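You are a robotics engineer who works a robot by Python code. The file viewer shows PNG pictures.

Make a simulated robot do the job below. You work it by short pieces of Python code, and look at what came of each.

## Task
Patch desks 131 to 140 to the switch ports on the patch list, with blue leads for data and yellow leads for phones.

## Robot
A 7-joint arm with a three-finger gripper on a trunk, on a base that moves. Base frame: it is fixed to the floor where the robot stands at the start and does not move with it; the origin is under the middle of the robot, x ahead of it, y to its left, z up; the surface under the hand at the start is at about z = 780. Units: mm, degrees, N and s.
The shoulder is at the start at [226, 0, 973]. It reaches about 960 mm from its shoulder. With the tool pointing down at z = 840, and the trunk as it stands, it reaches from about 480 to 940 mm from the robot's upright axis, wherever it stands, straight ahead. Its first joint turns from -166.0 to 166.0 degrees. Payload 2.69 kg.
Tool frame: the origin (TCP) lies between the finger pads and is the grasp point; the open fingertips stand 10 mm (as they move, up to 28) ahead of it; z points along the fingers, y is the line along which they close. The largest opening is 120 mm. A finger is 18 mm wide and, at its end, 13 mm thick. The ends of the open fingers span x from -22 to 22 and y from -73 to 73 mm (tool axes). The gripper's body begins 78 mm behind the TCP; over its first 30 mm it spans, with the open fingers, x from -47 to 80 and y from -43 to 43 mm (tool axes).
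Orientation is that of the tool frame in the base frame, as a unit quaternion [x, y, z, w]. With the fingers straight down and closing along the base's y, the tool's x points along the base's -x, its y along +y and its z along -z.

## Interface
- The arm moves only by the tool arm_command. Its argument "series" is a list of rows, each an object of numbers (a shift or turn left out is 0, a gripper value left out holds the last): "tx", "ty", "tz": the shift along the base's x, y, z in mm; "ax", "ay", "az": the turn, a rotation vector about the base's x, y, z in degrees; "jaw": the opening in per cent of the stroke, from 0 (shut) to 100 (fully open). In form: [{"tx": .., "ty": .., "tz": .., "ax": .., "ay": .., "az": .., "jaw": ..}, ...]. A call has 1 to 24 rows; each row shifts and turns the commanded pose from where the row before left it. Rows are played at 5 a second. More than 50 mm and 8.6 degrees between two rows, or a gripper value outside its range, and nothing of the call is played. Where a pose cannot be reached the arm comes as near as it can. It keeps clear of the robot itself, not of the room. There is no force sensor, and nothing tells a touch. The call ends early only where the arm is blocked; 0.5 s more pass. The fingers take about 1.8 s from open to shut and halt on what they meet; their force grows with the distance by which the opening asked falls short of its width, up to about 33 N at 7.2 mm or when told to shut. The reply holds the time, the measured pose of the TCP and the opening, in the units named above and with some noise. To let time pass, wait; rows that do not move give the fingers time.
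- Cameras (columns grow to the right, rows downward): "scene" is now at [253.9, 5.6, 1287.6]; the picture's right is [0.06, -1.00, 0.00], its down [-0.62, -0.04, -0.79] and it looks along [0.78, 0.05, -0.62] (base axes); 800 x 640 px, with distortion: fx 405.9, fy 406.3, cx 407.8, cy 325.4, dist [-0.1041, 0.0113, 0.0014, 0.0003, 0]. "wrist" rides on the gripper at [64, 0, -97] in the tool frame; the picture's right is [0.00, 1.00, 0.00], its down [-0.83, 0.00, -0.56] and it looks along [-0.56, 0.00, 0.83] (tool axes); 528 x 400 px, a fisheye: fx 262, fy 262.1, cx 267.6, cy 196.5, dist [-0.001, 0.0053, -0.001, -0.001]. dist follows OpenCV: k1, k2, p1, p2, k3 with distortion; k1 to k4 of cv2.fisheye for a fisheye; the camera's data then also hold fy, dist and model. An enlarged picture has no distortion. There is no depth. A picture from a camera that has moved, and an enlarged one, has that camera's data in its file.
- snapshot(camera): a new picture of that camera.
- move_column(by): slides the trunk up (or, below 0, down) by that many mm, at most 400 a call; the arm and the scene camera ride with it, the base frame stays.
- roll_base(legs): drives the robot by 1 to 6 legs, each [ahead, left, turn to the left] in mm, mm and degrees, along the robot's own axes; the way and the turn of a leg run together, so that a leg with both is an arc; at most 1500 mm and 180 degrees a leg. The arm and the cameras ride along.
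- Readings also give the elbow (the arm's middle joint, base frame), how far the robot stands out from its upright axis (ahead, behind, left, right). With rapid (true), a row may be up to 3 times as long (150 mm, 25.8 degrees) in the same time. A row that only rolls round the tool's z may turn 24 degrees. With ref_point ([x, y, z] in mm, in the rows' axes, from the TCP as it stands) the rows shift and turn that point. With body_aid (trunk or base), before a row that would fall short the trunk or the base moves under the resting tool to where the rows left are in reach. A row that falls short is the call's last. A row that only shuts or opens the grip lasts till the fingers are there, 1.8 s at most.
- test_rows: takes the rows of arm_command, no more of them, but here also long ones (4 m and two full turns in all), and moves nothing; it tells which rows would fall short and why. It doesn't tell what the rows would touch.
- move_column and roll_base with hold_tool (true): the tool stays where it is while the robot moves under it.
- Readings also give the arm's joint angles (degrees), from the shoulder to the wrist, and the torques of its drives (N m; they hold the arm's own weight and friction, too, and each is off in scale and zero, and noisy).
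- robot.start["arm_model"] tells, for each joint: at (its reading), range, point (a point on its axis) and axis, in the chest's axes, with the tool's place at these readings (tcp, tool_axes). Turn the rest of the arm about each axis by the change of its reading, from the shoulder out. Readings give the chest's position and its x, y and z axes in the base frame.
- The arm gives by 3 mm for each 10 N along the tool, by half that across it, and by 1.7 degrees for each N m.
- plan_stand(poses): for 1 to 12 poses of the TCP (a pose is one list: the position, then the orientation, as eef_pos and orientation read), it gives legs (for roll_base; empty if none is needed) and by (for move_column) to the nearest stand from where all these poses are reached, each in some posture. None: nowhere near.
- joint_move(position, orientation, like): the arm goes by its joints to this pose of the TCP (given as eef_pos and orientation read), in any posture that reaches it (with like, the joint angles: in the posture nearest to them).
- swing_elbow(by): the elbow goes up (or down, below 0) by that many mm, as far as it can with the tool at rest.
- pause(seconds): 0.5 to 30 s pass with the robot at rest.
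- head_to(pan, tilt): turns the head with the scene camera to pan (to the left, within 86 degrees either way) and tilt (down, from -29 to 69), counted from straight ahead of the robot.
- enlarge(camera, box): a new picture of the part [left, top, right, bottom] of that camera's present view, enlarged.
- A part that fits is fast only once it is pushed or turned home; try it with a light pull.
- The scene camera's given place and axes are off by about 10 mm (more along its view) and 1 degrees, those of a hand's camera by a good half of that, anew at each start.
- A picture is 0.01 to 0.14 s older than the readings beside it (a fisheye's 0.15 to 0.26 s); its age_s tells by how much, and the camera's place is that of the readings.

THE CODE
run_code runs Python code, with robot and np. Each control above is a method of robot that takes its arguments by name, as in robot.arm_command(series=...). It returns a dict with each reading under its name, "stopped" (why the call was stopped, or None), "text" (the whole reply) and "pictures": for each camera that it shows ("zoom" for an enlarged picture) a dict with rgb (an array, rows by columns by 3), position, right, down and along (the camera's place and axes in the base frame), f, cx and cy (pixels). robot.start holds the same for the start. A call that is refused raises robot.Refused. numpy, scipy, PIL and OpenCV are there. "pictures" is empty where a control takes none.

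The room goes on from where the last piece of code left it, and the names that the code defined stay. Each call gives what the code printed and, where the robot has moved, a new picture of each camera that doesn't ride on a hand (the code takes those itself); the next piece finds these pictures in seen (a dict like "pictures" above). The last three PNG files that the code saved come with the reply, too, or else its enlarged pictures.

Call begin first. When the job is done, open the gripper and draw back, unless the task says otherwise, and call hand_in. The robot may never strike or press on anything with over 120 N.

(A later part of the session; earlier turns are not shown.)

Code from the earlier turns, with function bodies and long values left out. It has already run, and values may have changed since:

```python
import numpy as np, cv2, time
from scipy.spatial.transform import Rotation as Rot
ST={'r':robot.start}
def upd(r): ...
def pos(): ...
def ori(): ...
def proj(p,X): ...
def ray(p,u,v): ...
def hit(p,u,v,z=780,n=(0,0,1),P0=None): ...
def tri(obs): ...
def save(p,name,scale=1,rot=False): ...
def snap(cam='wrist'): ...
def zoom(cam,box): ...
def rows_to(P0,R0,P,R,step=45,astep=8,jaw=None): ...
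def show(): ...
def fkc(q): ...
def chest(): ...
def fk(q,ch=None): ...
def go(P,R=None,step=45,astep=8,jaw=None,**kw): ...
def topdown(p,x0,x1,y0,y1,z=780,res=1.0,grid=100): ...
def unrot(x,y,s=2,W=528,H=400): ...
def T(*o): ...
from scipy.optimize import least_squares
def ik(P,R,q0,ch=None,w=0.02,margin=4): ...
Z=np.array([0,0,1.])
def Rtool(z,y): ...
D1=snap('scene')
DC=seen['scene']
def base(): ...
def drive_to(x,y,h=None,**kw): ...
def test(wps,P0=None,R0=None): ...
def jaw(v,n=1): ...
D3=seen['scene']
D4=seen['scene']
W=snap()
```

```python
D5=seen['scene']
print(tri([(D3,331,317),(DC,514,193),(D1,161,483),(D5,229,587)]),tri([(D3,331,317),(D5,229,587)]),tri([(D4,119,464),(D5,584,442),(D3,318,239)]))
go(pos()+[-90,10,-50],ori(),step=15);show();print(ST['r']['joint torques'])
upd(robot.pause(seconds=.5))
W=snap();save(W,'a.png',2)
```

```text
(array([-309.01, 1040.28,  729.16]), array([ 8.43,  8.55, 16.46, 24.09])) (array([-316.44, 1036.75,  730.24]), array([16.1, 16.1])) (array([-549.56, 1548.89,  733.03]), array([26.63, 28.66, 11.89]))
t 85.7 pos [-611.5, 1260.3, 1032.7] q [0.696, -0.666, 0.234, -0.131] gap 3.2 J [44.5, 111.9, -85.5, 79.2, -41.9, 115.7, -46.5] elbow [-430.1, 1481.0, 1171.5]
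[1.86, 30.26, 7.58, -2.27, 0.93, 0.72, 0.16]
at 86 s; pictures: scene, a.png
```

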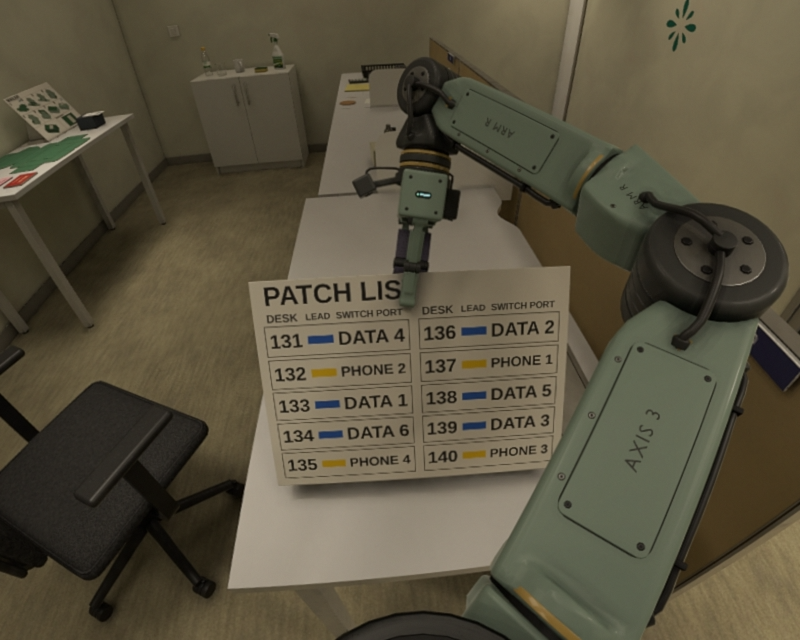

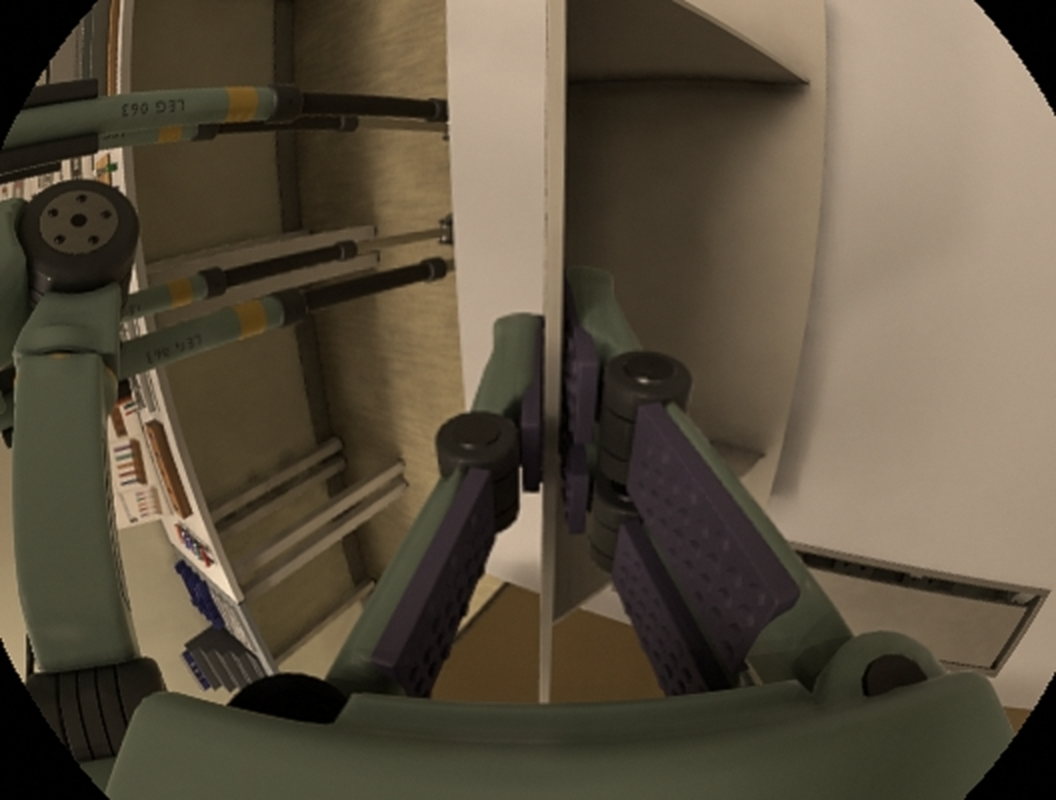

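```python
def tq(n=4):
    a=[]
    for i in range(n):
        r=upd(robot.snapshot(camera='wrist'));a.append(r['joint torques'])
    return np.mean(a,0),r['pictures']['wrist']
def footedge(p):
    g=p['rgb'][30:52,385:425].astype(float).mean((0,2));return g
def tipx(p):
    g=p['rgb'][34:46,380:412].astype(float).mean(2).min(0); th=(g[:8].mean()+g[-3:].mean())/2
    i=np.where(g<th)[0].max(); return 380+i+(th-g[i])/(g[i+1]-g[i]) if i+1<len(g) else 412
t0,p=tq();print(pos(),t0,tipx(p))
for i in range(12):
    upd(robot.arm_command(series=[dict(tz=-4)]))
    t,p=tq();print(pos(),t,tipx(p))
    if np.hypot(*(t-t0)[4:6])>0.45 or abs(t-t0)[1]>3.5: break
save(p,'a.png',2)
```

```text
Traceback (most recent call last):
  File "code25", line 12, in <module>
    t0,p=tq();print(pos(),t0,tipx(p))
         ~~^^
  File "code25", line 5, in tq
    r=upd(robot.snapshot(camera='wrist'));a.append(r['joint torques'])
                                                   ~^^^^^^^^^^^^^^^^^
KeyError: 'joint torques'
at 86 s; pictures: none, as the robot has not moved
```

```python
def tq(n=2):
    a=[]
    for i in range(n):
        r=upd(robot.pause(seconds=0.5));a.append(r['joint torques'])
    return np.mean(a,0),snap()
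t0,p=tq();print(pos(),t0,tipx(p))
for i in range(12):
    upd(robot.arm_command(series=[dict(tz=-4)]))
    t,p=tq();print(pos(),t,tipx(p))
    if np.hypot(*(t-t0)[4:6])>0.45 or abs(t-t0)[1]>3.5: break
save(p,'a.png',2)
```

```text
[-611.2 1260.3 1032.9] [ 1.57 29.69  7.53 -2.25  0.97  0.83  0.07] 403.9479166666667
[-612.  1259.5 1028.6] [ 1.42 29.73  7.55 -2.17  1.01  0.83  0.08] 403.9610507246377
[-610.2 1259.5 1023.5] [ 1.65 29.93  7.6  -2.31  1.02  0.82  0.09] 403.81182795698925
[-610.9 1259.7 1020.1] [ 1.62 29.28  7.54 -2.39  1.    0.83  0.08] 403.93587962962965
[-610.4 1258.1 1016.6] [ 1.49 29.76  7.63 -2.33  1.01  0.82  0.09] 403.95267210144925
[-610.2 1259.5 1013. ] [ 1.45 29.69  7.66 -2.39  0.97  0.83  0.07] 403.9250508130081
[-611.8 1258.4 1009.2] [ 1.32 29.51  7.58 -2.42  1.    0.84  0.08] 403.8942307692308
[-611.5 1258.7 1005.8] [ 1.66 29.56  7.62 -1.94  1.04  0.83  0.12] 403.875248015873
[-612.3 1259.3 1000.6] [ 1.33 29.55  7.71 -2.21  1.02  0.83  0.08] 403.9655898876405
[-609.7 1260.   996.7] [ 1.48 29.54  7.94 -1.96  1.02  0.83  0.09] 403.9407894736842
[-610. 1261.  995.] [ 1.62 28.32  7.26 -1.59  0.76  0.65  0.06] 401.68395390070924
[-609.5 1259.7  992.4] [ 1.55 25.51  5.15 -1.05  0.08  0.15  0.06] 400.3378232758621
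at 104 s; pictures: scene, a.png
```

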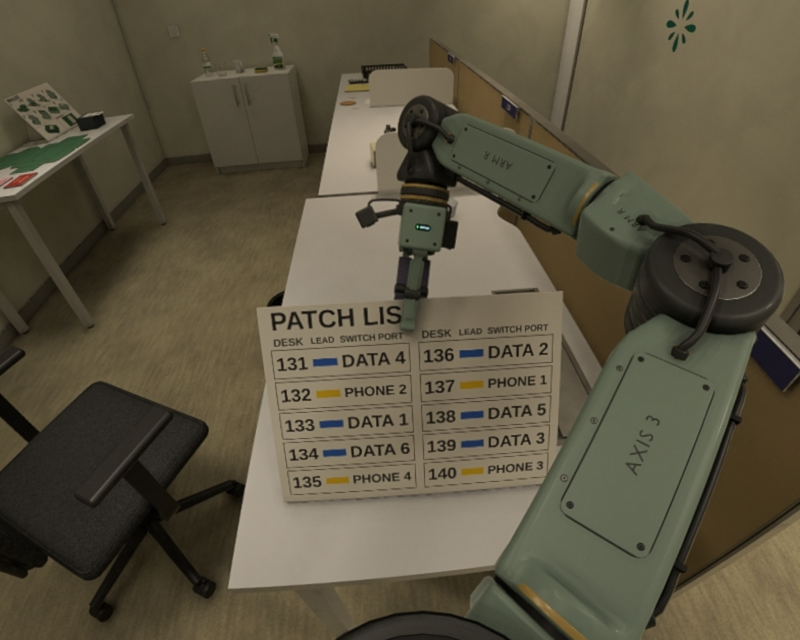

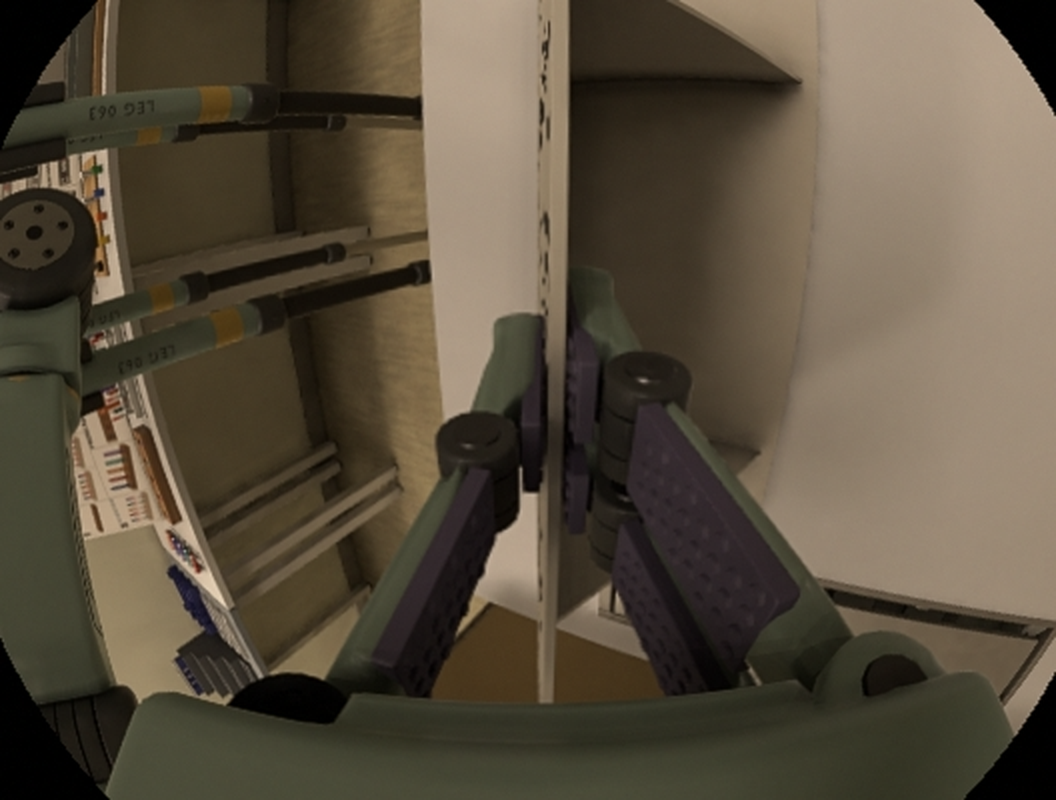

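```python
PARK=dict(P=pos(),R=ori(),base=base(),J=ST['r']['joint angles']);print(PARK)
jaw(45);show()
zt2=ori().as_matrix()[:,2]
test([(pos()-60*zt2,ori()),(pos()-60*zt2+[100,0,30],ori())])
go(pos()-60*zt2,ori(),step=15);show()
```

```text
{'P': array([-609.5, 1259.7,  992.4]), 'R': Rotation.from_matrix(array([[ 0.01, -0.86,  0.51],
                            [-0.99, -0.08, -0.13],
                            [ 0.15, -0.5 , -0.85]])), 'base': array([  64.6, 1282.3, -178.8]), 'J': [45.4, 109.3, -87.9, 82.9, -44.0, 111.8, -47.0]}
t 104.8 pos [-611.0, 1259.7, 989.0] q [0.698, -0.664, 0.234, -0.13] gap 54.6 J [45.7, 109.2, -87.9, 83.6, -44.4, 111.2, -47.0] elbow [-429.4, 1494.9, 1154.2]
every row is in reach
t 106.1 pos [-639.2, 1268.0, 1040.5] q [0.698, -0.664, 0.234, -0.13] gap 54.6 J [40.3, 117.5, -94.9, 70.6, -38.4, 115.5, -55.2] elbow [-435.0, 1456.1, 1195.7]
at 106 s; pictures: scene
```

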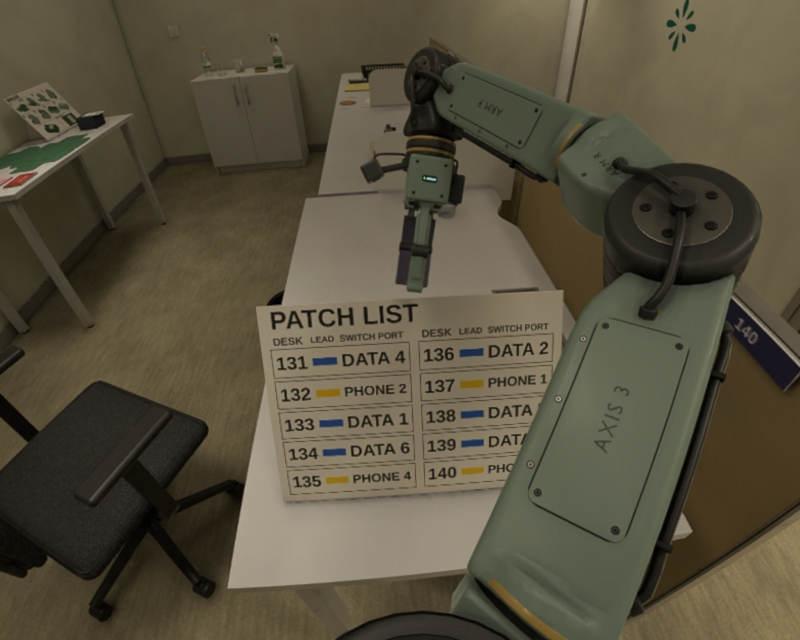

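```python
Rv=Rtool([0,0,-1],[-1,0,0])
go([-630,1268,1100],Rv,step=20,astep=5);show()
go([-450,1300,1110],Rv);show()
go([-450,1320,1110],Rtool([0,0,-1],[0,-1,0]),jaw=100);show()
drive_to(92,933)
drive_to(*base()[:2],90)
drive_to(110,500)
drive_to(110,0)
upd(robot.head_to(pan=0,tilt=42))
drive_to(*base()[:2],7);show()
```

```text
t 108.0 pos [-631.1, 1266.7, 1100.2] q [-0.705, 0.709, -0.001, 0.002] gap 54.6 J [52.9, 119.8, -71.7, 90.7, -58.6, 105.6, -41.8] elbow [-378.0, 1499.3, 1223.4]
t 109.5 pos [-449.1, 1301.1, 1111.6] q [0.708, -0.706, -0.002, 0.002] gap 54.6 J [77.3, 115.2, -47.5, 119.5, -45.2, 108.6, -29.4] elbow [-264.3, 1580.5, 1209.2]
t 112.3 pos [-451.5, 1319.1, 1108.6] q [1.0, 0.003, 0.003, -0.001] gap 119.8 J [76.6, 111.3, -47.3, 119.3, -47.3, 112.2, -119.6] elbow [-267.8, 1588.8, 1189.4]
base [  87.   927.8 -179.5] []
base [ 90.2 929.6  91. ] []
base [103.4 499.8  90.6] []
base [111.    1.9  91.1] []
base [113.3   4.2   6.8] []
t 130.9 pos [625.7, 19.8, 1109.2] q [-0.052, 0.999, 0.0, -0.003] gap 119.8 J [76.7, 111.2, -47.2, 119.4, -47.3, 112.2, -119.4] elbow [471.6, -271.1, 1185.3]
at 131 s; pictures: scene
```

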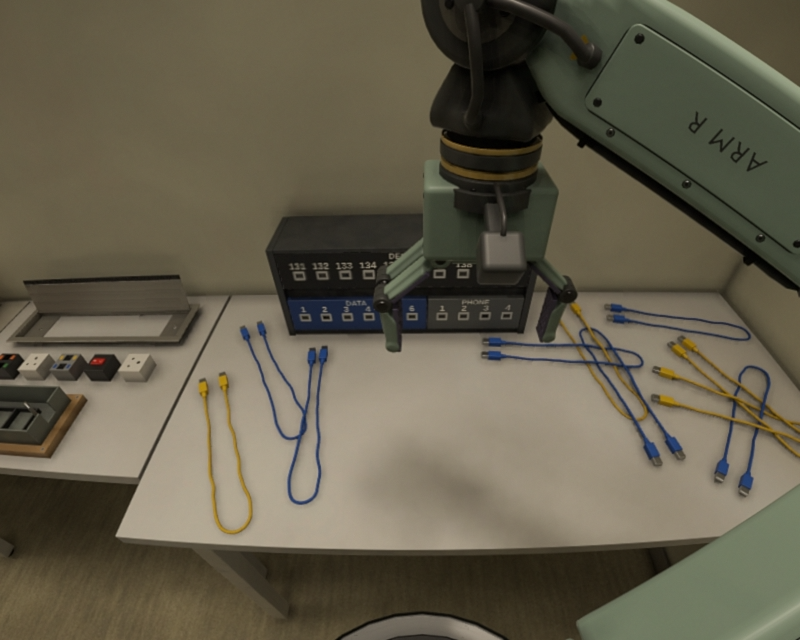

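```python
drive_to(175,30,7)
yawR=7.7
def hd(yaw): return np.array([np.cos(np.radians(yaw)),np.sin(np.radians(yaw)),0])
def Rp(yaw,th,roll=0):
    f=hd(yaw);l=hd(yaw+90);t=np.radians(th)
    return Rot.from_rotvec(f*np.radians(roll))*Rtool(np.sin(t)*f-np.cos(t)*Z,l)
upd(robot.move_column(by=-60))
go([850,60,880],Rp(yawR,45));upd(robot.pause(seconds=.5));show()
W=snap();save(W,'a.png',2,True)
uv=proj(W,[963,66,926])[0];print(uv)
a=zoom('wrist',[uv[0]-44,uv[1]-44,uv[0]+44,uv[1]+44]);save(a,'b.png',1.5,True);print({k:v for k,v in a.items() if k!='rgb'},a['rgb'].shape)
uv=proj(W,[963,66,825])[0];print(uv)
b=zoom('wrist',[uv[0]-44,uv[1]-44,uv[0]+44,uv[1]+44]);save(b,'c.png',1.5,True)
```

```text
base [169.9  28.5   6.9] []
t 135.6 pos [850.5, 60.6, 881.0] q [-0.063, 0.922, 0.025, 0.381] gap 119.8 J [81.5, 93.7, -76.2, 142.3, -116.6, 74.1, -115.3] elbow [522.6, -284.8, 1004.7]
[258.05 273.58]
{'position': array([738.5,  42.3, 904.5]), 'right': array([-0.14,  0.99, -0.  ]), 'down': array([0.2 , 0.03, 0.98]), 'along': array([ 0.97,  0.14, -0.2 ]), 'f': 1392.2, 'cx': 320.5, 'cy': -179.2, 'age_s': 0.193, 'tcp': array([850.5,  60.6, 881. ]), 'R': Rotation.from_matrix(array([[-0.7 , -0.14,  0.7 ],
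                            [-0.1 ,  0.99,  0.09],
                            [-0.71, -0.  , -0.71]]))} (528, 528, 3)
[259.03 159.93]
at 136 s; pictures: scene, a.png, b.png, c.png
```

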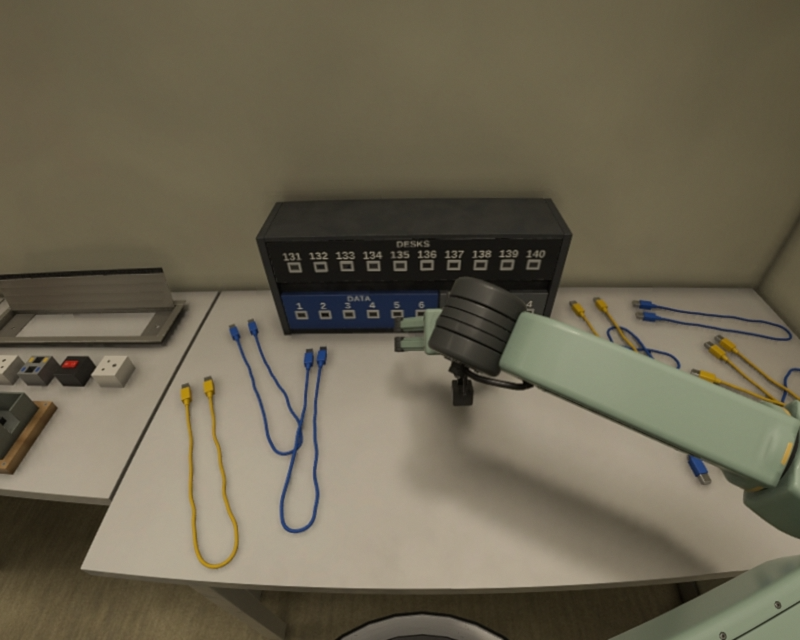

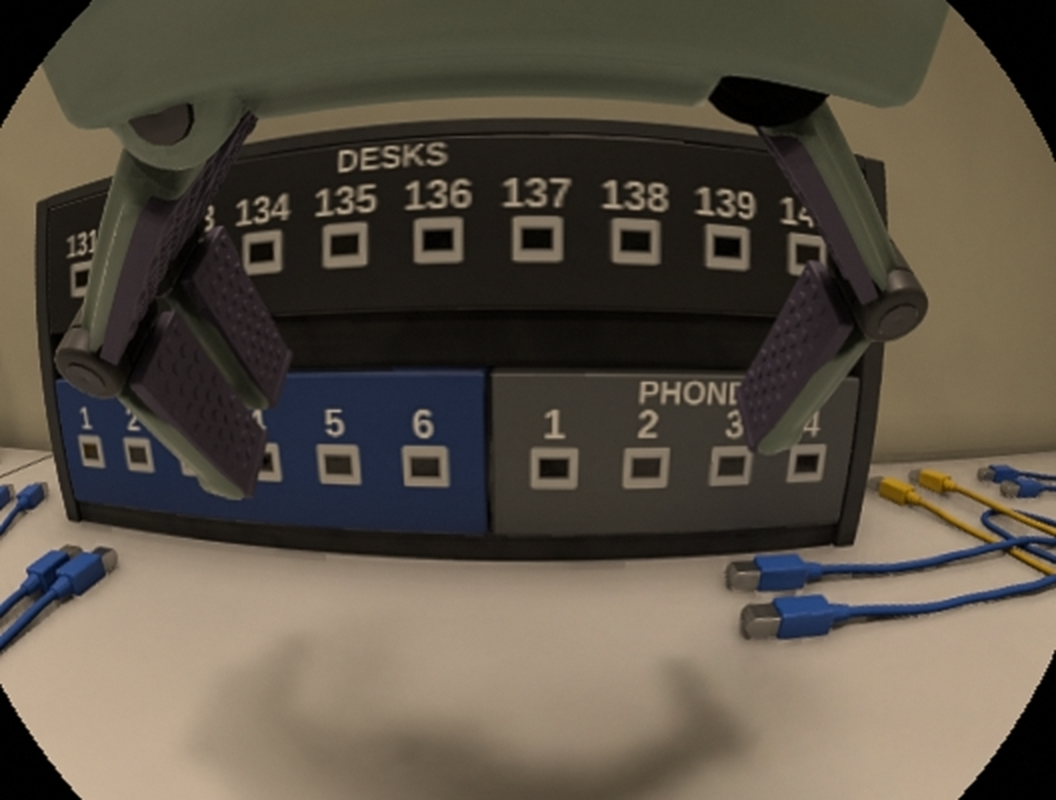

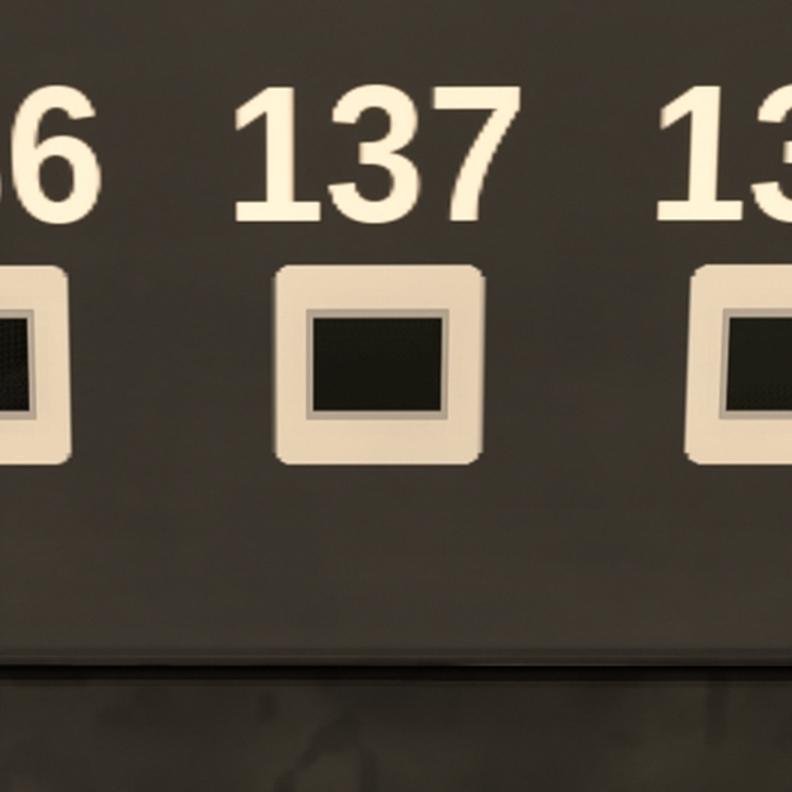

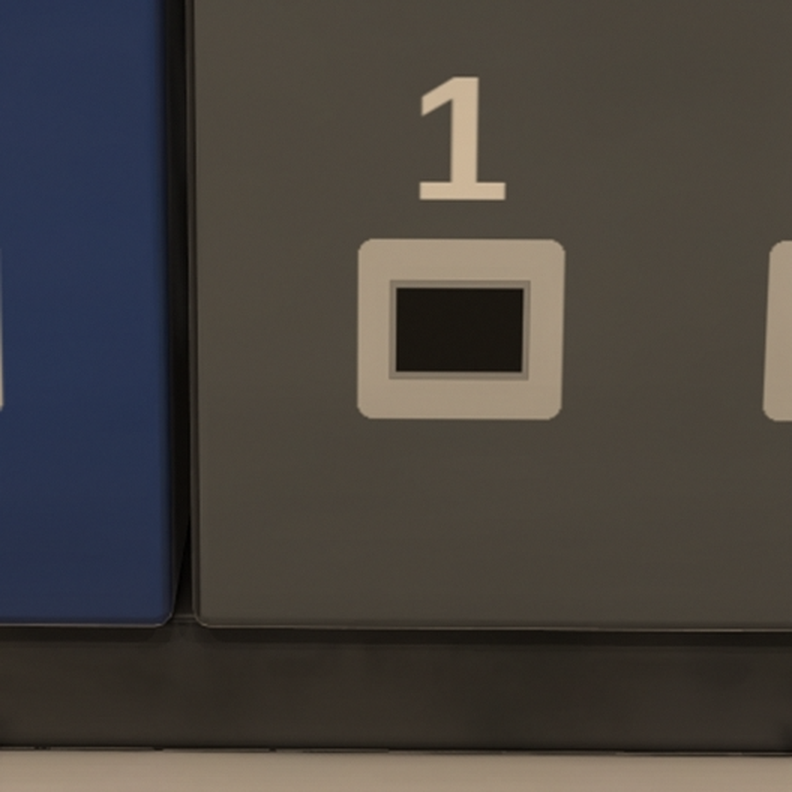

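```python
f0=hd(yawR);l0=hd(yawR+90);O0=np.array([963,66,0.])
for n,xy in dict(d134=(263,254),d135=(345,246),d136=(438,241),d137=(537,239),d138=(636,241),d139=(727,247),D1=(92,451),D2=(140,454),D5=(339,464),D6=(426,467),P1=(554,468),P2=(646,467),P3=(731,466),P4=(805,464)).items():
    X=hit(W,*unrot(*xy),n=f0,P0=O0);print(n,round((X-O0)@l0,1),round(X[2],1))
def settle(n=1):
    Ps=[];Rs=[];Ts=[]
    for i in range(n):
        r=upd(robot.pause(seconds=0.5));Ps.append(r['eef_pos']);Rs.append(r['orientation']);Ts.append(r['joint torques'])
    return np.mean(Ps,0),Rot.from_quat(Rs).mean(),np.mean(Ts,0)
CAL=[]
def calshot():
    P,R,_=settle(3);p=snap();p['tcp']=P;p['R']=R;p['J']=np.array(ST['r']['joint angles']);CAL.append(p)
calshot()
OC=O0+22*l0
poses=[(120,0,900,0,20,0),(80,-100,880,0,15,0),(80,100,880,0,15,0),(80,100,960,0,20,0),(80,-100,960,0,20,0),(130,-130,930,30,35,0),(130,130,930,-30,35,0),(130,0,930,0,35,25),(130,0,930,0,35,-25),(180,0,980,0,10,0),(180,0,930,0,55,0),(90,160,930,10,45,10),(90,-160,930,-10,45,-10),(70,0,900,25,25,0),(70,0,900,-25,25,0)]
for d,s,z,yw,th,ro in poses:
    go(OC-d*f0+s*l0+z*Z,Rp(yawR+yw,th,ro),jaw=100);calshot();print(np.round(CAL[-1]['J']))
```

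```text
d134 127.3 930.2
d135 85.5 930.7
d136 43.1 930.9
d137 0.6 931.4
d138 -42.4 931.8
d139 -85.0 931.9
D1 260.3 830.3
D2 217.9 830.5
D5 92.9 830.4
D6 50.5 830.0
P1 -7.9 830.1
P2 -50.6 830.3
P3 -93.3 829.9
P4 -135.5 829.7
[  71.  102.  -72.  126.  -86.   86. -124.]
[  74.   99.  -76.  111.  -85.   88. -142.]
[  51.  105.  -79.  115.  -85.   87. -115.]
[  52.  110.  -70.  113.  -82.   91. -116.]
[  75.  101.  -66.  110.  -83.   92. -143.]
!! out of reach, approached as far as the arm can: row 5 (row 5: joint 7 at its end (1 is at the shoulder); short by 11.0 mm and 6.0 degrees)
[  81.   76.  -53.  119.  -90.   97. -173.]
[ 42. 110. -74. 128. -96. 105. -66.]
[  80.   80.  -59.  133.  -90.   80. -122.]
[  66.  109.  -70.  137. -103.   99. -118.]
[  70.  106.  -59.  120.  -68.  102. -124.]
!! out of reach, approached as far as the arm can: row 5 (row 5: joint 4 at its end (1 is at the shoulder); short by 7.0 mm and 6.0 degrees)
[  83.   95.  -58.  147.  -98.   86. -115.]
[  57.   97.  -70.  135. -111.   75. -104.]
[  90.   96.  -73.  131. -114.   77. -131.]
[  70.   97.  -72.  118.  -86.   80. -156.]
[ 62. 108. -78. 119. -94.  88. -97.]
at 182 s; pictures: scene
```

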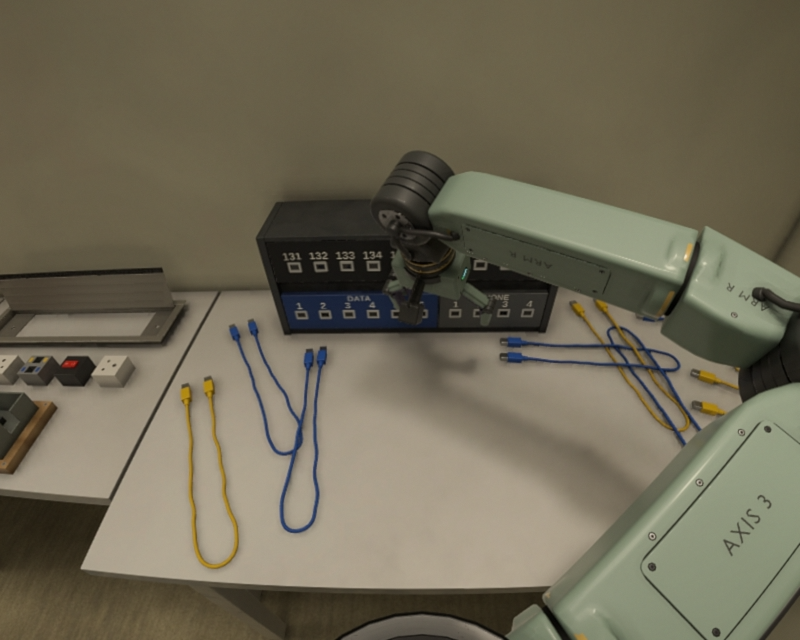

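```python
NAMES=[str(131+i) for i in range(10)]+['D%d'%(i+1) for i in range(6)]+['P%d'%(i+1) for i in range(4)]
PORT={}
for i in range(10): PORT[NAMES[i]]=np.array([0.6+(6-i)*42.5,931.2])
for i in range(6): PORT[NAMES[10+i]]=np.array([50.5+(5-i)*42.5,830.2])
for i in range(4): PORT[NAMES[16+i]]=np.array([-7.9-i*42.5,830.2])
RK=dict(O=O0.copy(),yaw=yawR)
def rk(s,z,d=0,K=None):
    K=K or RK; return K['O']+s*hd(K['yaw']+90)+z*Z-d*hd(K['yaw'])
def portX(n,d=0,K=None): return rk(*PORT[n],d,K)
HE=dict(t=np.array([64.,0,-97]),R=Rot.from_matrix(np.array([[0,1,0],[-0.8306,0,-0.5568],[-0.5568,0,0.8306]]).T))
def setcam(p,P=None,R=None,he=None):
    he=he or HE;P=p['tcp'] if P is None else P;R=p['R'] if R is None else R
    q=dict(p);M=(R*he['R']).as_matrix();q['position']=P+R.apply(he['t']);q['right'],q['down'],q['along']=M.T;return q
def gray(p): 
    if 'g' not in p: p['g']=p['rgb'][...,:2].astype(np.float32).mean(2)
    return p['g']
def patch(p,s,z,hw,k,img=None,K=None):
    a=(np.arange(int(2*hw*k)+1)-hw*k)/k
    S,Zz=np.meshgrid(s-a,z-a);K=K or RK
    X=K['O']+S.reshape(-1,1)*hd(K['yaw']+90)+Zz.reshape(-1,1)*Z
    uv=proj(p,X).astype(np.float32)
    return cv2.remap(gray(p) if img is None else img,uv[:,0].reshape(S.shape),uv[:,1].reshape(S.shape),cv2.INTER_CUBIC,borderValue=0)
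def ringT(k,blur=0.5,hw=13):
    a=(np.arange(int(2*hw*k)+1)-hw*k)/k;X,Y=np.meshgrid(a,a)
    def box(w,h): return np.clip((w/2-abs(X))*k+.5,0,1)*np.clip((h/2-abs(Y))*k+.5,0,1)
    T=box(22,20.6)-box(14,10.4)*1.15
    return cv2.GaussianBlur(T.astype(np.float32),(0,0),blur*k)
def findport(p,n,search=8,k=4,K=None):
    s,z=PORT[n];uv=proj(p,portX(n,0,K))[0];H,Wd=p['rgb'].shape[:2]
    if not(10<uv[0]<Wd-10 and 10<uv[1]<H-10) or (portX(n,0,K)-p['position'])@p['along']<10: return None
    I=patch(p,s,z,13+search,k,K=K);C=cv2.matchTemplate(I,ringT(k),cv2.TM_CCOEFF_NORMED)
    j,i=np.unravel_index(C.argmax(),C.shape)
    if not(0<j<C.shape[0]-1 and 0<i<C.shape[1]-1): return None
    di=0.5*(C[j,i-1]-C[j,i+1])/(C[j,i-1]-2*C[j,i]+C[j,i+1]);dj=0.5*(C[j-1,i]-C[j+1,i])/(C[j-1,i]-2*C[j,i]+C[j+1,i])
    ds=-((i+di)/k-search);dz=-((j+dj)/k-search)
    return proj(p,rk(s+ds,z+dz,0,K))[0],C[j,i],np.array([ds,dz])
OBS=[]
for vi,p in enumerate(CAL):
    gray(p);q=setcam(p);out=[]
    for n in NAMES:
        r=findport(q,n)
        if r and r[1]>0.85: OBS.append((vi,n,r[0]));out.append(f"{n}:{r[1]:.2f}({r[2][0]:.1f},{r[2][1]:.1f})")
    print(vi,' '.join(out))
```

```text
0 134:0.93(1.8,1.0) 135:0.94(2.1,1.2) 136:0.96(2.1,1.3) 137:0.96(1.9,1.4) 138:0.96(1.5,1.5) 139:0.96(0.8,1.6) D1:0.89(-0.7,1.6) D2:0.89(0.4,1.4) D5:0.93(2.2,1.0) D6:0.93(2.4,0.9) P1:0.95(2.1,0.7) P2:0.97(1.8,0.3) P3:0.94(1.4,0.3) P4:0.94(0.5,0.2)
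1 131:0.91(-0.7,-1.1) 134:0.93(1.3,-1.4) 135:0.94(1.6,-1.5) 136:0.94(1.7,-1.6) 137:0.94(1.6,-1.7) 138:0.94(1.4,-1.8) 139:0.93(0.9,-1.9) D5:0.93(1.9,-1.2) D6:0.94(2.2,-1.8) P1:0.96(2.0,-2.1) P2:0.97(1.7,-2.4)
2 134:0.92(2.0,-0.4) 135:0.86(2.7,-0.4) 140:0.86(2.3,-0.0) D3:0.86(0.2,0.4) P1:0.96(3.0,-0.5) P2:0.95(2.9,-0.8) P3:0.95(2.7,-1.3) P4:0.97(2.2,-1.6)
3 138:0.96(-2.8,-1.5) 139:0.96(-4.1,-1.5) D3:0.92(-0.3,-1.1) D4:0.95(0.0,-1.7) D5:0.95(0.0,-1.8) D6:0.94(-0.3,-2.0) P2:0.94(-2.4,-3.0) P3:0.95(-3.6,-3.2) P4:0.96(-5.1,-3.6)
4 133:0.87(0.3,0.4) 134:0.92(0.6,-0.0) 135:0.94(0.7,-0.6) 136:0.95(0.5,-0.8) 138:0.95(-0.7,-1.3) 139:0.93(-1.8,-1.9) 140:0.92(-3.1,-2.0) D1:0.86(-1.4,2.7) D2:0.90(-0.4,1.9) D3:0.90(0.4,1.6) D4:0.92(1.0,1.0) D5:0.92(1.3,-0.0) D6:0.92(1.2,-0.4) P1:0.95(0.6,-1.3) P2:0.95(-0.2,-2.2) P3:0.94(-1.0,-2.6) P4:0.93(-2.3,-3.4)
5 137:0.94(2.6,-0.9) 138:0.92(2.8,-1.1) 139:0.93(2.7,-1.4) 140:0.96(2.4,-1.7) D3:0.89(-0.6,1.6) D4:0.88(0.6,1.0) D6:0.90(2.4,0.1) P1:0.95(2.8,-0.7) P2:0.93(3.0,-1.2) P3:0.95(3.0,-1.7) P4:0.95(2.7,-2.4)
6 134:0.89(2.8,-0.8) 135:0.92(3.6,-1.0) 136:0.92(4.3,-1.2) 137:0.94(4.6,-1.4) 138:0.94(4.9,-1.6) 139:0.94(4.8,-1.8) 140:0.95(4.8,-2.0) D4:0.88(2.9,-0.2) D5:0.89(3.8,-0.6) D6:0.90(4.6,-1.1) P1:0.95(5.0,-1.7) P2:0.95(5.2,-2.2) P3:0.96(5.4,-2.6) P4:0.96(5.2,-3.1)
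7 133:0.92(-2.0,0.4) 134:0.92(-1.7,0.4) 135:0.93(-1.5,0.4) 136:0.93(-1.7,0.4) 137:0.92(-1.9,0.3) 138:0.91(-2.4,0.4) 139:0.89(-3.2,0.3) 140:0.88(-4.0,0.3) D1:0.90(-3.3,2.1) D2:0.93(-2.5,1.8) D3:0.91(-1.8,1.6) D4:0.92(-1.4,1.4) D5:0.91(-1.1,1.2) D6:0.91(-1.2,0.9) P1:0.94(-1.8,0.6) P2:0.91(-2.2,0.3) P3:0.91(-2.9,0.1)
8 131:0.87(-4.3,0.8) 134:0.93(-1.1,0.6) 135:0.94(-0.5,0.5) 136:0.94(-0.2,0.5) 137:0.95(-0.2,0.4) 138:0.95(-0.4,0.3) 139:0.96(-1.1,0.2) D1:0.88(-4.7,2.5) D2:0.88(-3.2,2.2) D3:0.92(-1.9,1.8) D4:0.90(-0.9,1.4) D5:0.92(-0.1,1.0) D6:0.93(0.3,0.5) P1:0.96(0.2,0.0) P2:0.85(0.4,-0.4) P4:0.86(-1.6,-1.4)
9 133:0.93(1.4,-1.6) 134:0.94(1.7,-1.6) 135:0.95(1.8,-1.7) 136:0.95(1.8,-1.7) 137:0.95(1.6,-1.8) 138:0.95(1.3,-1.8) 139:0.95(0.7,-1.9) D5:0.93(2.1,-1.5) D6:0.94(2.3,-1.8) P1:0.96(1.9,-2.1) P2:0.96(1.6,-2.4) P3:0.95(1.2,-2.6) P4:0.95(0.5,-2.8)
10 133:0.88(-0.3,-1.0) 134:0.89(0.0,-0.9) 135:0.91(0.3,-1.2) 136:0.91(0.4,-1.6) 137:0.90(0.3,-1.8) 138:0.92(0.1,-1.8) 139:0.92(-0.3,-1.8) 140:0.93(-0.7,-1.9) D4:0.91(-0.0,-0.6) D5:0.90(0.4,-0.9) D6:0.88(0.6,-1.0) P1:0.93(0.4,-1.4) P2:0.95(0.2,-2.0) P3:0.94(-0.0,-2.5)
11 134:0.91(0.1,0.9) 135:0.92(0.5,0.9) 136:0.92(0.7,0.9) 137:0.95(0.7,0.7) 138:0.96(0.7,0.7) 139:0.96(0.3,0.6) D1:0.90(-2.2,2.5) D3:0.90(-0.3,2.0) D4:0.91(0.4,1.8) D5:0.93(0.9,1.4) D6:0.92(1.2,1.1) P1:0.95(1.2,0.7) P2:0.95(1.1,0.5) P3:0.96(0.9,0.2) P4:0.96(0.5,-0.1)
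12 131:0.90(-0.7,1.2) 132:0.92(-0.2,1.1) 133:0.94(0.3,1.0) 134:0.94(0.4,0.9) 137:0.96(-0.8,0.6) 138:0.95(-1.6,0.5) D1:0.90(-0.3,2.3) D2:0.93(0.5,1.9) D3:0.93(0.9,1.5) D4:0.94(1.2,1.1) D5:0.93(1.2,0.8) D6:0.94(1.0,0.4) P1:0.95(-0.0,-0.2) P2:0.94(-0.9,-0.6)
13 135:0.93(3.4,-0.5) 139:0.95(3.7,-0.7) 140:0.96(3.5,-0.7) D6:0.93(3.9,-0.4) P1:0.96(4.0,-0.8) P2:0.96(4.1,-1.1) P3:0.96(4.0,-1.3) P4:0.95(3.7,-1.6)
14 132:0.93(5.7,-1.2) 133:0.94(6.1,-1.3) 134:0.94(6.1,-1.4) 135:0.96(5.9,-1.4) 136:0.97(5.4,-1.5) 137:0.97(4.7,-1.6) D3:0.93(5.8,-2.1) D4:0.92(6.1,-2.4) D5:0.94(6.0,-2.8) D6:0.95(5.9,-3.2) P1:0.97(4.8,-3.6) P2:0.98(4.0,-4.0) P3:0.96(2.9,-4.4) P4:0.98(1.5,-4.8)
15 136:0.94(-1.0,-1.8) 137:0.95(-1.2,-1.8) 138:0.95(-1.5,-1.9) 139:0.95(-2.4,-1.9) 140:0.95(-3.5,-1.9) D3:0.91(-3.1,0.0) D4:0.89(-2.0,-0.4) D5:0.91(-1.2,-0.8) D6:0.93(-0.8,-1.3) P1:0.95(-1.0,-1.9) P2:0.94(-1.5,-2.3) P3:0.96(-2.2,-2.8)
at 182 s; pictures: none, as the robot has not moved
```

```python
HE0=dict(HE);PORT0={k:v.copy() for k,v in PORT.items()}
def BA(useint=False,sp=0.5,sr=0.1):
    nv=len(CAL)
    byv=[[o for o in OBS if o[0]==v] for v in range(nv)]
    def unpack(x):
        he=dict(t=HE0['t']+x[:3],R=HE0['R']*Rot.from_rotvec(x[3:6],degrees=True))
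        K=dict(O=O0+x[6]*f0,yaw=yawR+x[7]);pt={n:PORT0[n]+x[11+2*i:13+2*i] for i,n in enumerate(NAMES)}
        return he,K,pt,x[8:11],x[51:].reshape(nv,6)
    def res(x):
        he,K,pt,it,dv=unpack(x);out=[]
        for v,p in enumerate(CAL):
            q=setcam(p,p['tcp']+dv[v,:3],Rot.from_rotvec(dv[v,3:],degrees=True)*p['R'],he)
            q['f']=p['f']*(1+it[0]/100);q['fy']=p['fy']*(1+it[0]/100);q['cx']=p['cx']+it[1];q['cy']=p['cy']+it[2]
            X=np.array([rk(*pt[o[1]],0,K) for o in byv[v]]);out.append(((proj(q,X)-np.array([o[2] for o in byv[v]]))/0.15).ravel())
        out+= [(dv[:,:3]/sp).ravel(),(dv[:,3:]/sr).ravel(),it/(np.array([1,3,3]) if useint else 1e-3)]
        return np.concatenate(out)
    s=least_squares(res,np.zeros(51+6*nv),loss='soft_l1',f_scale=2,x_scale='jac')
    he,K,pt,it,dv=unpack(s.x);r=res(s.x)[:2*len(OBS)]*0.15
    cov=np.linalg.inv(s.jac.T@s.jac)
    print('rms',r.std(),np.abs(r).max(),'he',s.x[:6],'sd',np.sqrt(np.diag(cov))[:11],'K',K,'int',it);print('dv sd',dv.std(0))
    return he,K,pt,it,dv
o1=BA(False);o2=BA(True)
for n in NAMES: print(n,o1[2][n],o2[2][n])
print(o1[4])
```

```text
rms 0.05006636673182966 0.4133578682219081 he [ 2.69 -3.46 -1.02  0.27  0.22 -0.01] sd [0.59 0.59 0.57 0.04 0.08 0.08 0.52 0.09 0.   0.   0.  ] K {'O': array([957.22,  65.22,   0.  ]), 'yaw': np.float64(7.129268966565386)} int [0. 0. 0.]
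dv sd [0.53 0.46 0.66 0.05 0.04 0.08]
rms 0.04880302591298498 0.4152761350520109 he [ 2.77 -3.32 -1.14  0.25  0.41 -0.  ] sd [0.6  0.6  0.59 0.1  0.14 0.08 0.52 0.09 0.09 0.62 0.43] K {'O': array([957.17,  65.21,   0.  ]), 'yaw': np.float64(7.076261715863504)} int [0.07 0.99 0.06]
dv sd [0.53 0.46 0.66 0.05 0.04 0.08]
131 [252.03 929.83] [252.07 929.79]
132 [209.86 929.84] [209.89 929.84]
133 [167.94 929.86] [167.94 929.88]
134 [125.82 929.81] [125.81 929.83]
135 [ 83.77 929.76] [ 83.76 929.79]
136 [ 41.68 929.76] [ 41.67 929.79]
137 [ -0.43 929.73] [ -0.44 929.75]
138 [-42.43 929.72] [-42.42 929.73]
139 [-84.54 929.66] [-84.5  929.68]
140 [-126.41  929.66] [-126.35  929.67]
D1 [259.96 829.62] [259.96 829.51]
D2 [217.89 829.56] [217.87 829.48]
D3 [175.81 829.63] [175.78 829.58]
D4 [133.76 829.57] [133.73 829.56]
D5 [ 91.69 829.57] [ 91.66 829.59]
D6 [ 49.63 829.58] [ 49.61 829.63]
P1 [ -8.39 829.59] [ -8.39 829.66]
P2 [-50.43 829.51] [-50.4  829.61]
P3 [-92.44 829.52] [-92.38 829.64]
P4 [-134.49  829.49] [-134.38  829.64]
[[ 0.4  -0.27 -0.08  0.03  0.04  0.01]
 [ 0.16 -0.05  0.52 -0.08 -0.09 -0.07]
 [-0.03  0.08 -1.44  0.09  0.06 -0.02]
 [ 0.25  0.98  0.26  0.02 -0.    0.02]
 [-0.23 -0.2  -1.05 -0.06  0.01  0.03]
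 [-0.42 -0.1  -0.89 -0.04  0.03 -0.05]
 [-1.06 -0.31  0.83  0.   -0.06  0.01]
 [-0.58 -0.02 -0.04 -0.01 -0.02 -0.01]
 [-0.01  0.27  0.46  0.01  0.01  0.19]
 [ 0.7  -0.03  0.22  0.03 -0.01  0.01]
 [ 0.77  0.73 -0.79  0.06  0.03  0.02]
 [-0.08  0.23 -0.21 -0.01  0.02  0.03]
 [-0.8  -0.29  0.03 -0.03 -0.01 -0.05]
 [ 0.39 -0.51  0.32 -0.05 -0.01 -0.13]
 [ 0.74 -0.89  0.15  0.08 -0.   -0.12]
 [-0.35  0.59  0.97 -0.01 -0.04  0.15]]
at 182 s; pictures: none, as the robot has not moved
```

```python
HE=o1[0]
RK=dict(O=o1[1]['O']+62.75*hd(o1[1]['yaw']+90),yaw=float(o1[1]['yaw']));yawR=RK['yaw'];print(RK)
for i in range(10): PORT[NAMES[i]]=np.array([189.-42*i,929.8])
for i in range(6): PORT[NAMES[10+i]]=np.array([197.-42*i,829.7])
for i in range(4): PORT[NAMES[16+i]]=np.array([-71.-42*i,829.7])
f0=hd(yawR);l0=hd(yawR+90)
CUR={}
def look(n=2):
    P,R,T=settle(n);p=snap();p['tcp']=P;p['R']=R;gray(p);p=setcam(p);CUR.update(P=P,R=R,T=T,p=p);return p
def zoomat(p,X=None,hw=44,uv=None):
    uv=proj(p,X)[0] if uv is None else uv
    u=int(np.clip(round(uv[0]),hw,528-hw));v=int(np.clip(round(uv[1]),hw,400-hw))
    r=robot.enlarge(camera='wrist',box=[u-hw,v-hw,u+hw,v+hw]);q=r['pictures']['zoom']
    for k in('position','right','down','along','tcp','R'): q[k]=p[k]
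    return q
def localize(p,search=5,verbose=True,thr=0.86,names=None):
    obs=[]
    for n in names or NAMES:
        r=findport(p,n,search)
        if r and r[1]>thr: obs.append((n,r[0]))
    if len(obs)<2: 
        print('few ports',len(obs));return p
    X=np.array([portX(n) for n,_ in obs]);U=np.array([u for _,u in obs])
    def mk(x): return setcam(p,p['tcp']+x[:3],Rot.from_rotvec(x[3:],degrees=True)*p['R'])
    s=least_squares(lambda x:np.concatenate([((proj(mk(x),X)-U)/0.08).ravel(),x[:3]/1.5,x[3:]/0.15]),np.zeros(6),loss='soft_l1',f_scale=2)
    q=mk(s.x);q['tcp']=p['tcp']+s.x[:3];q['R']=Rot.from_rotvec(s.x[3:],degrees=True)*p['R'];q['dx']=s.x;q['nports']=len(obs)
    if verbose: print('loc',len(obs),'ports',s.x,'rms %.2f'%(proj(q,X)-U).std())
    return q
go([880,-60,870],Rp(yawR,10),jaw=100)
V1=localize(look());z1=zoomat(V1,[915,-55,787],50);save(z1,'a.png',2,True)
go([860,-60,850],Rp(yawR,50))
V2=localize(look());z2=zoomat(V2,[915,-55,787],44);save(z2,'b.png',2,True)
go([870,10,860],Rp(yawR-65,40))
V3=localize(look());z3=zoomat(V3,[915,-45,787],44);save(z3,'c.png',2,True)
```

```text
{'O': array([949.44, 127.48,   0.  ]), 'yaw': 7.129268966565386}
loc 5 ports [ 0.72  0.75 -0.99 -0.03  0.05 -0.06] rms 0.01
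loc 11 ports [-0.69  1.07  0.4  -0.03  0.07 -0.16] rms 0.05
loc 4 ports [-0.02  0.64 -0.31 -0.03 -0.1  -0.  ] rms 0.02
at 189 s; pictures: scene, a.png, b.png, c.png
```

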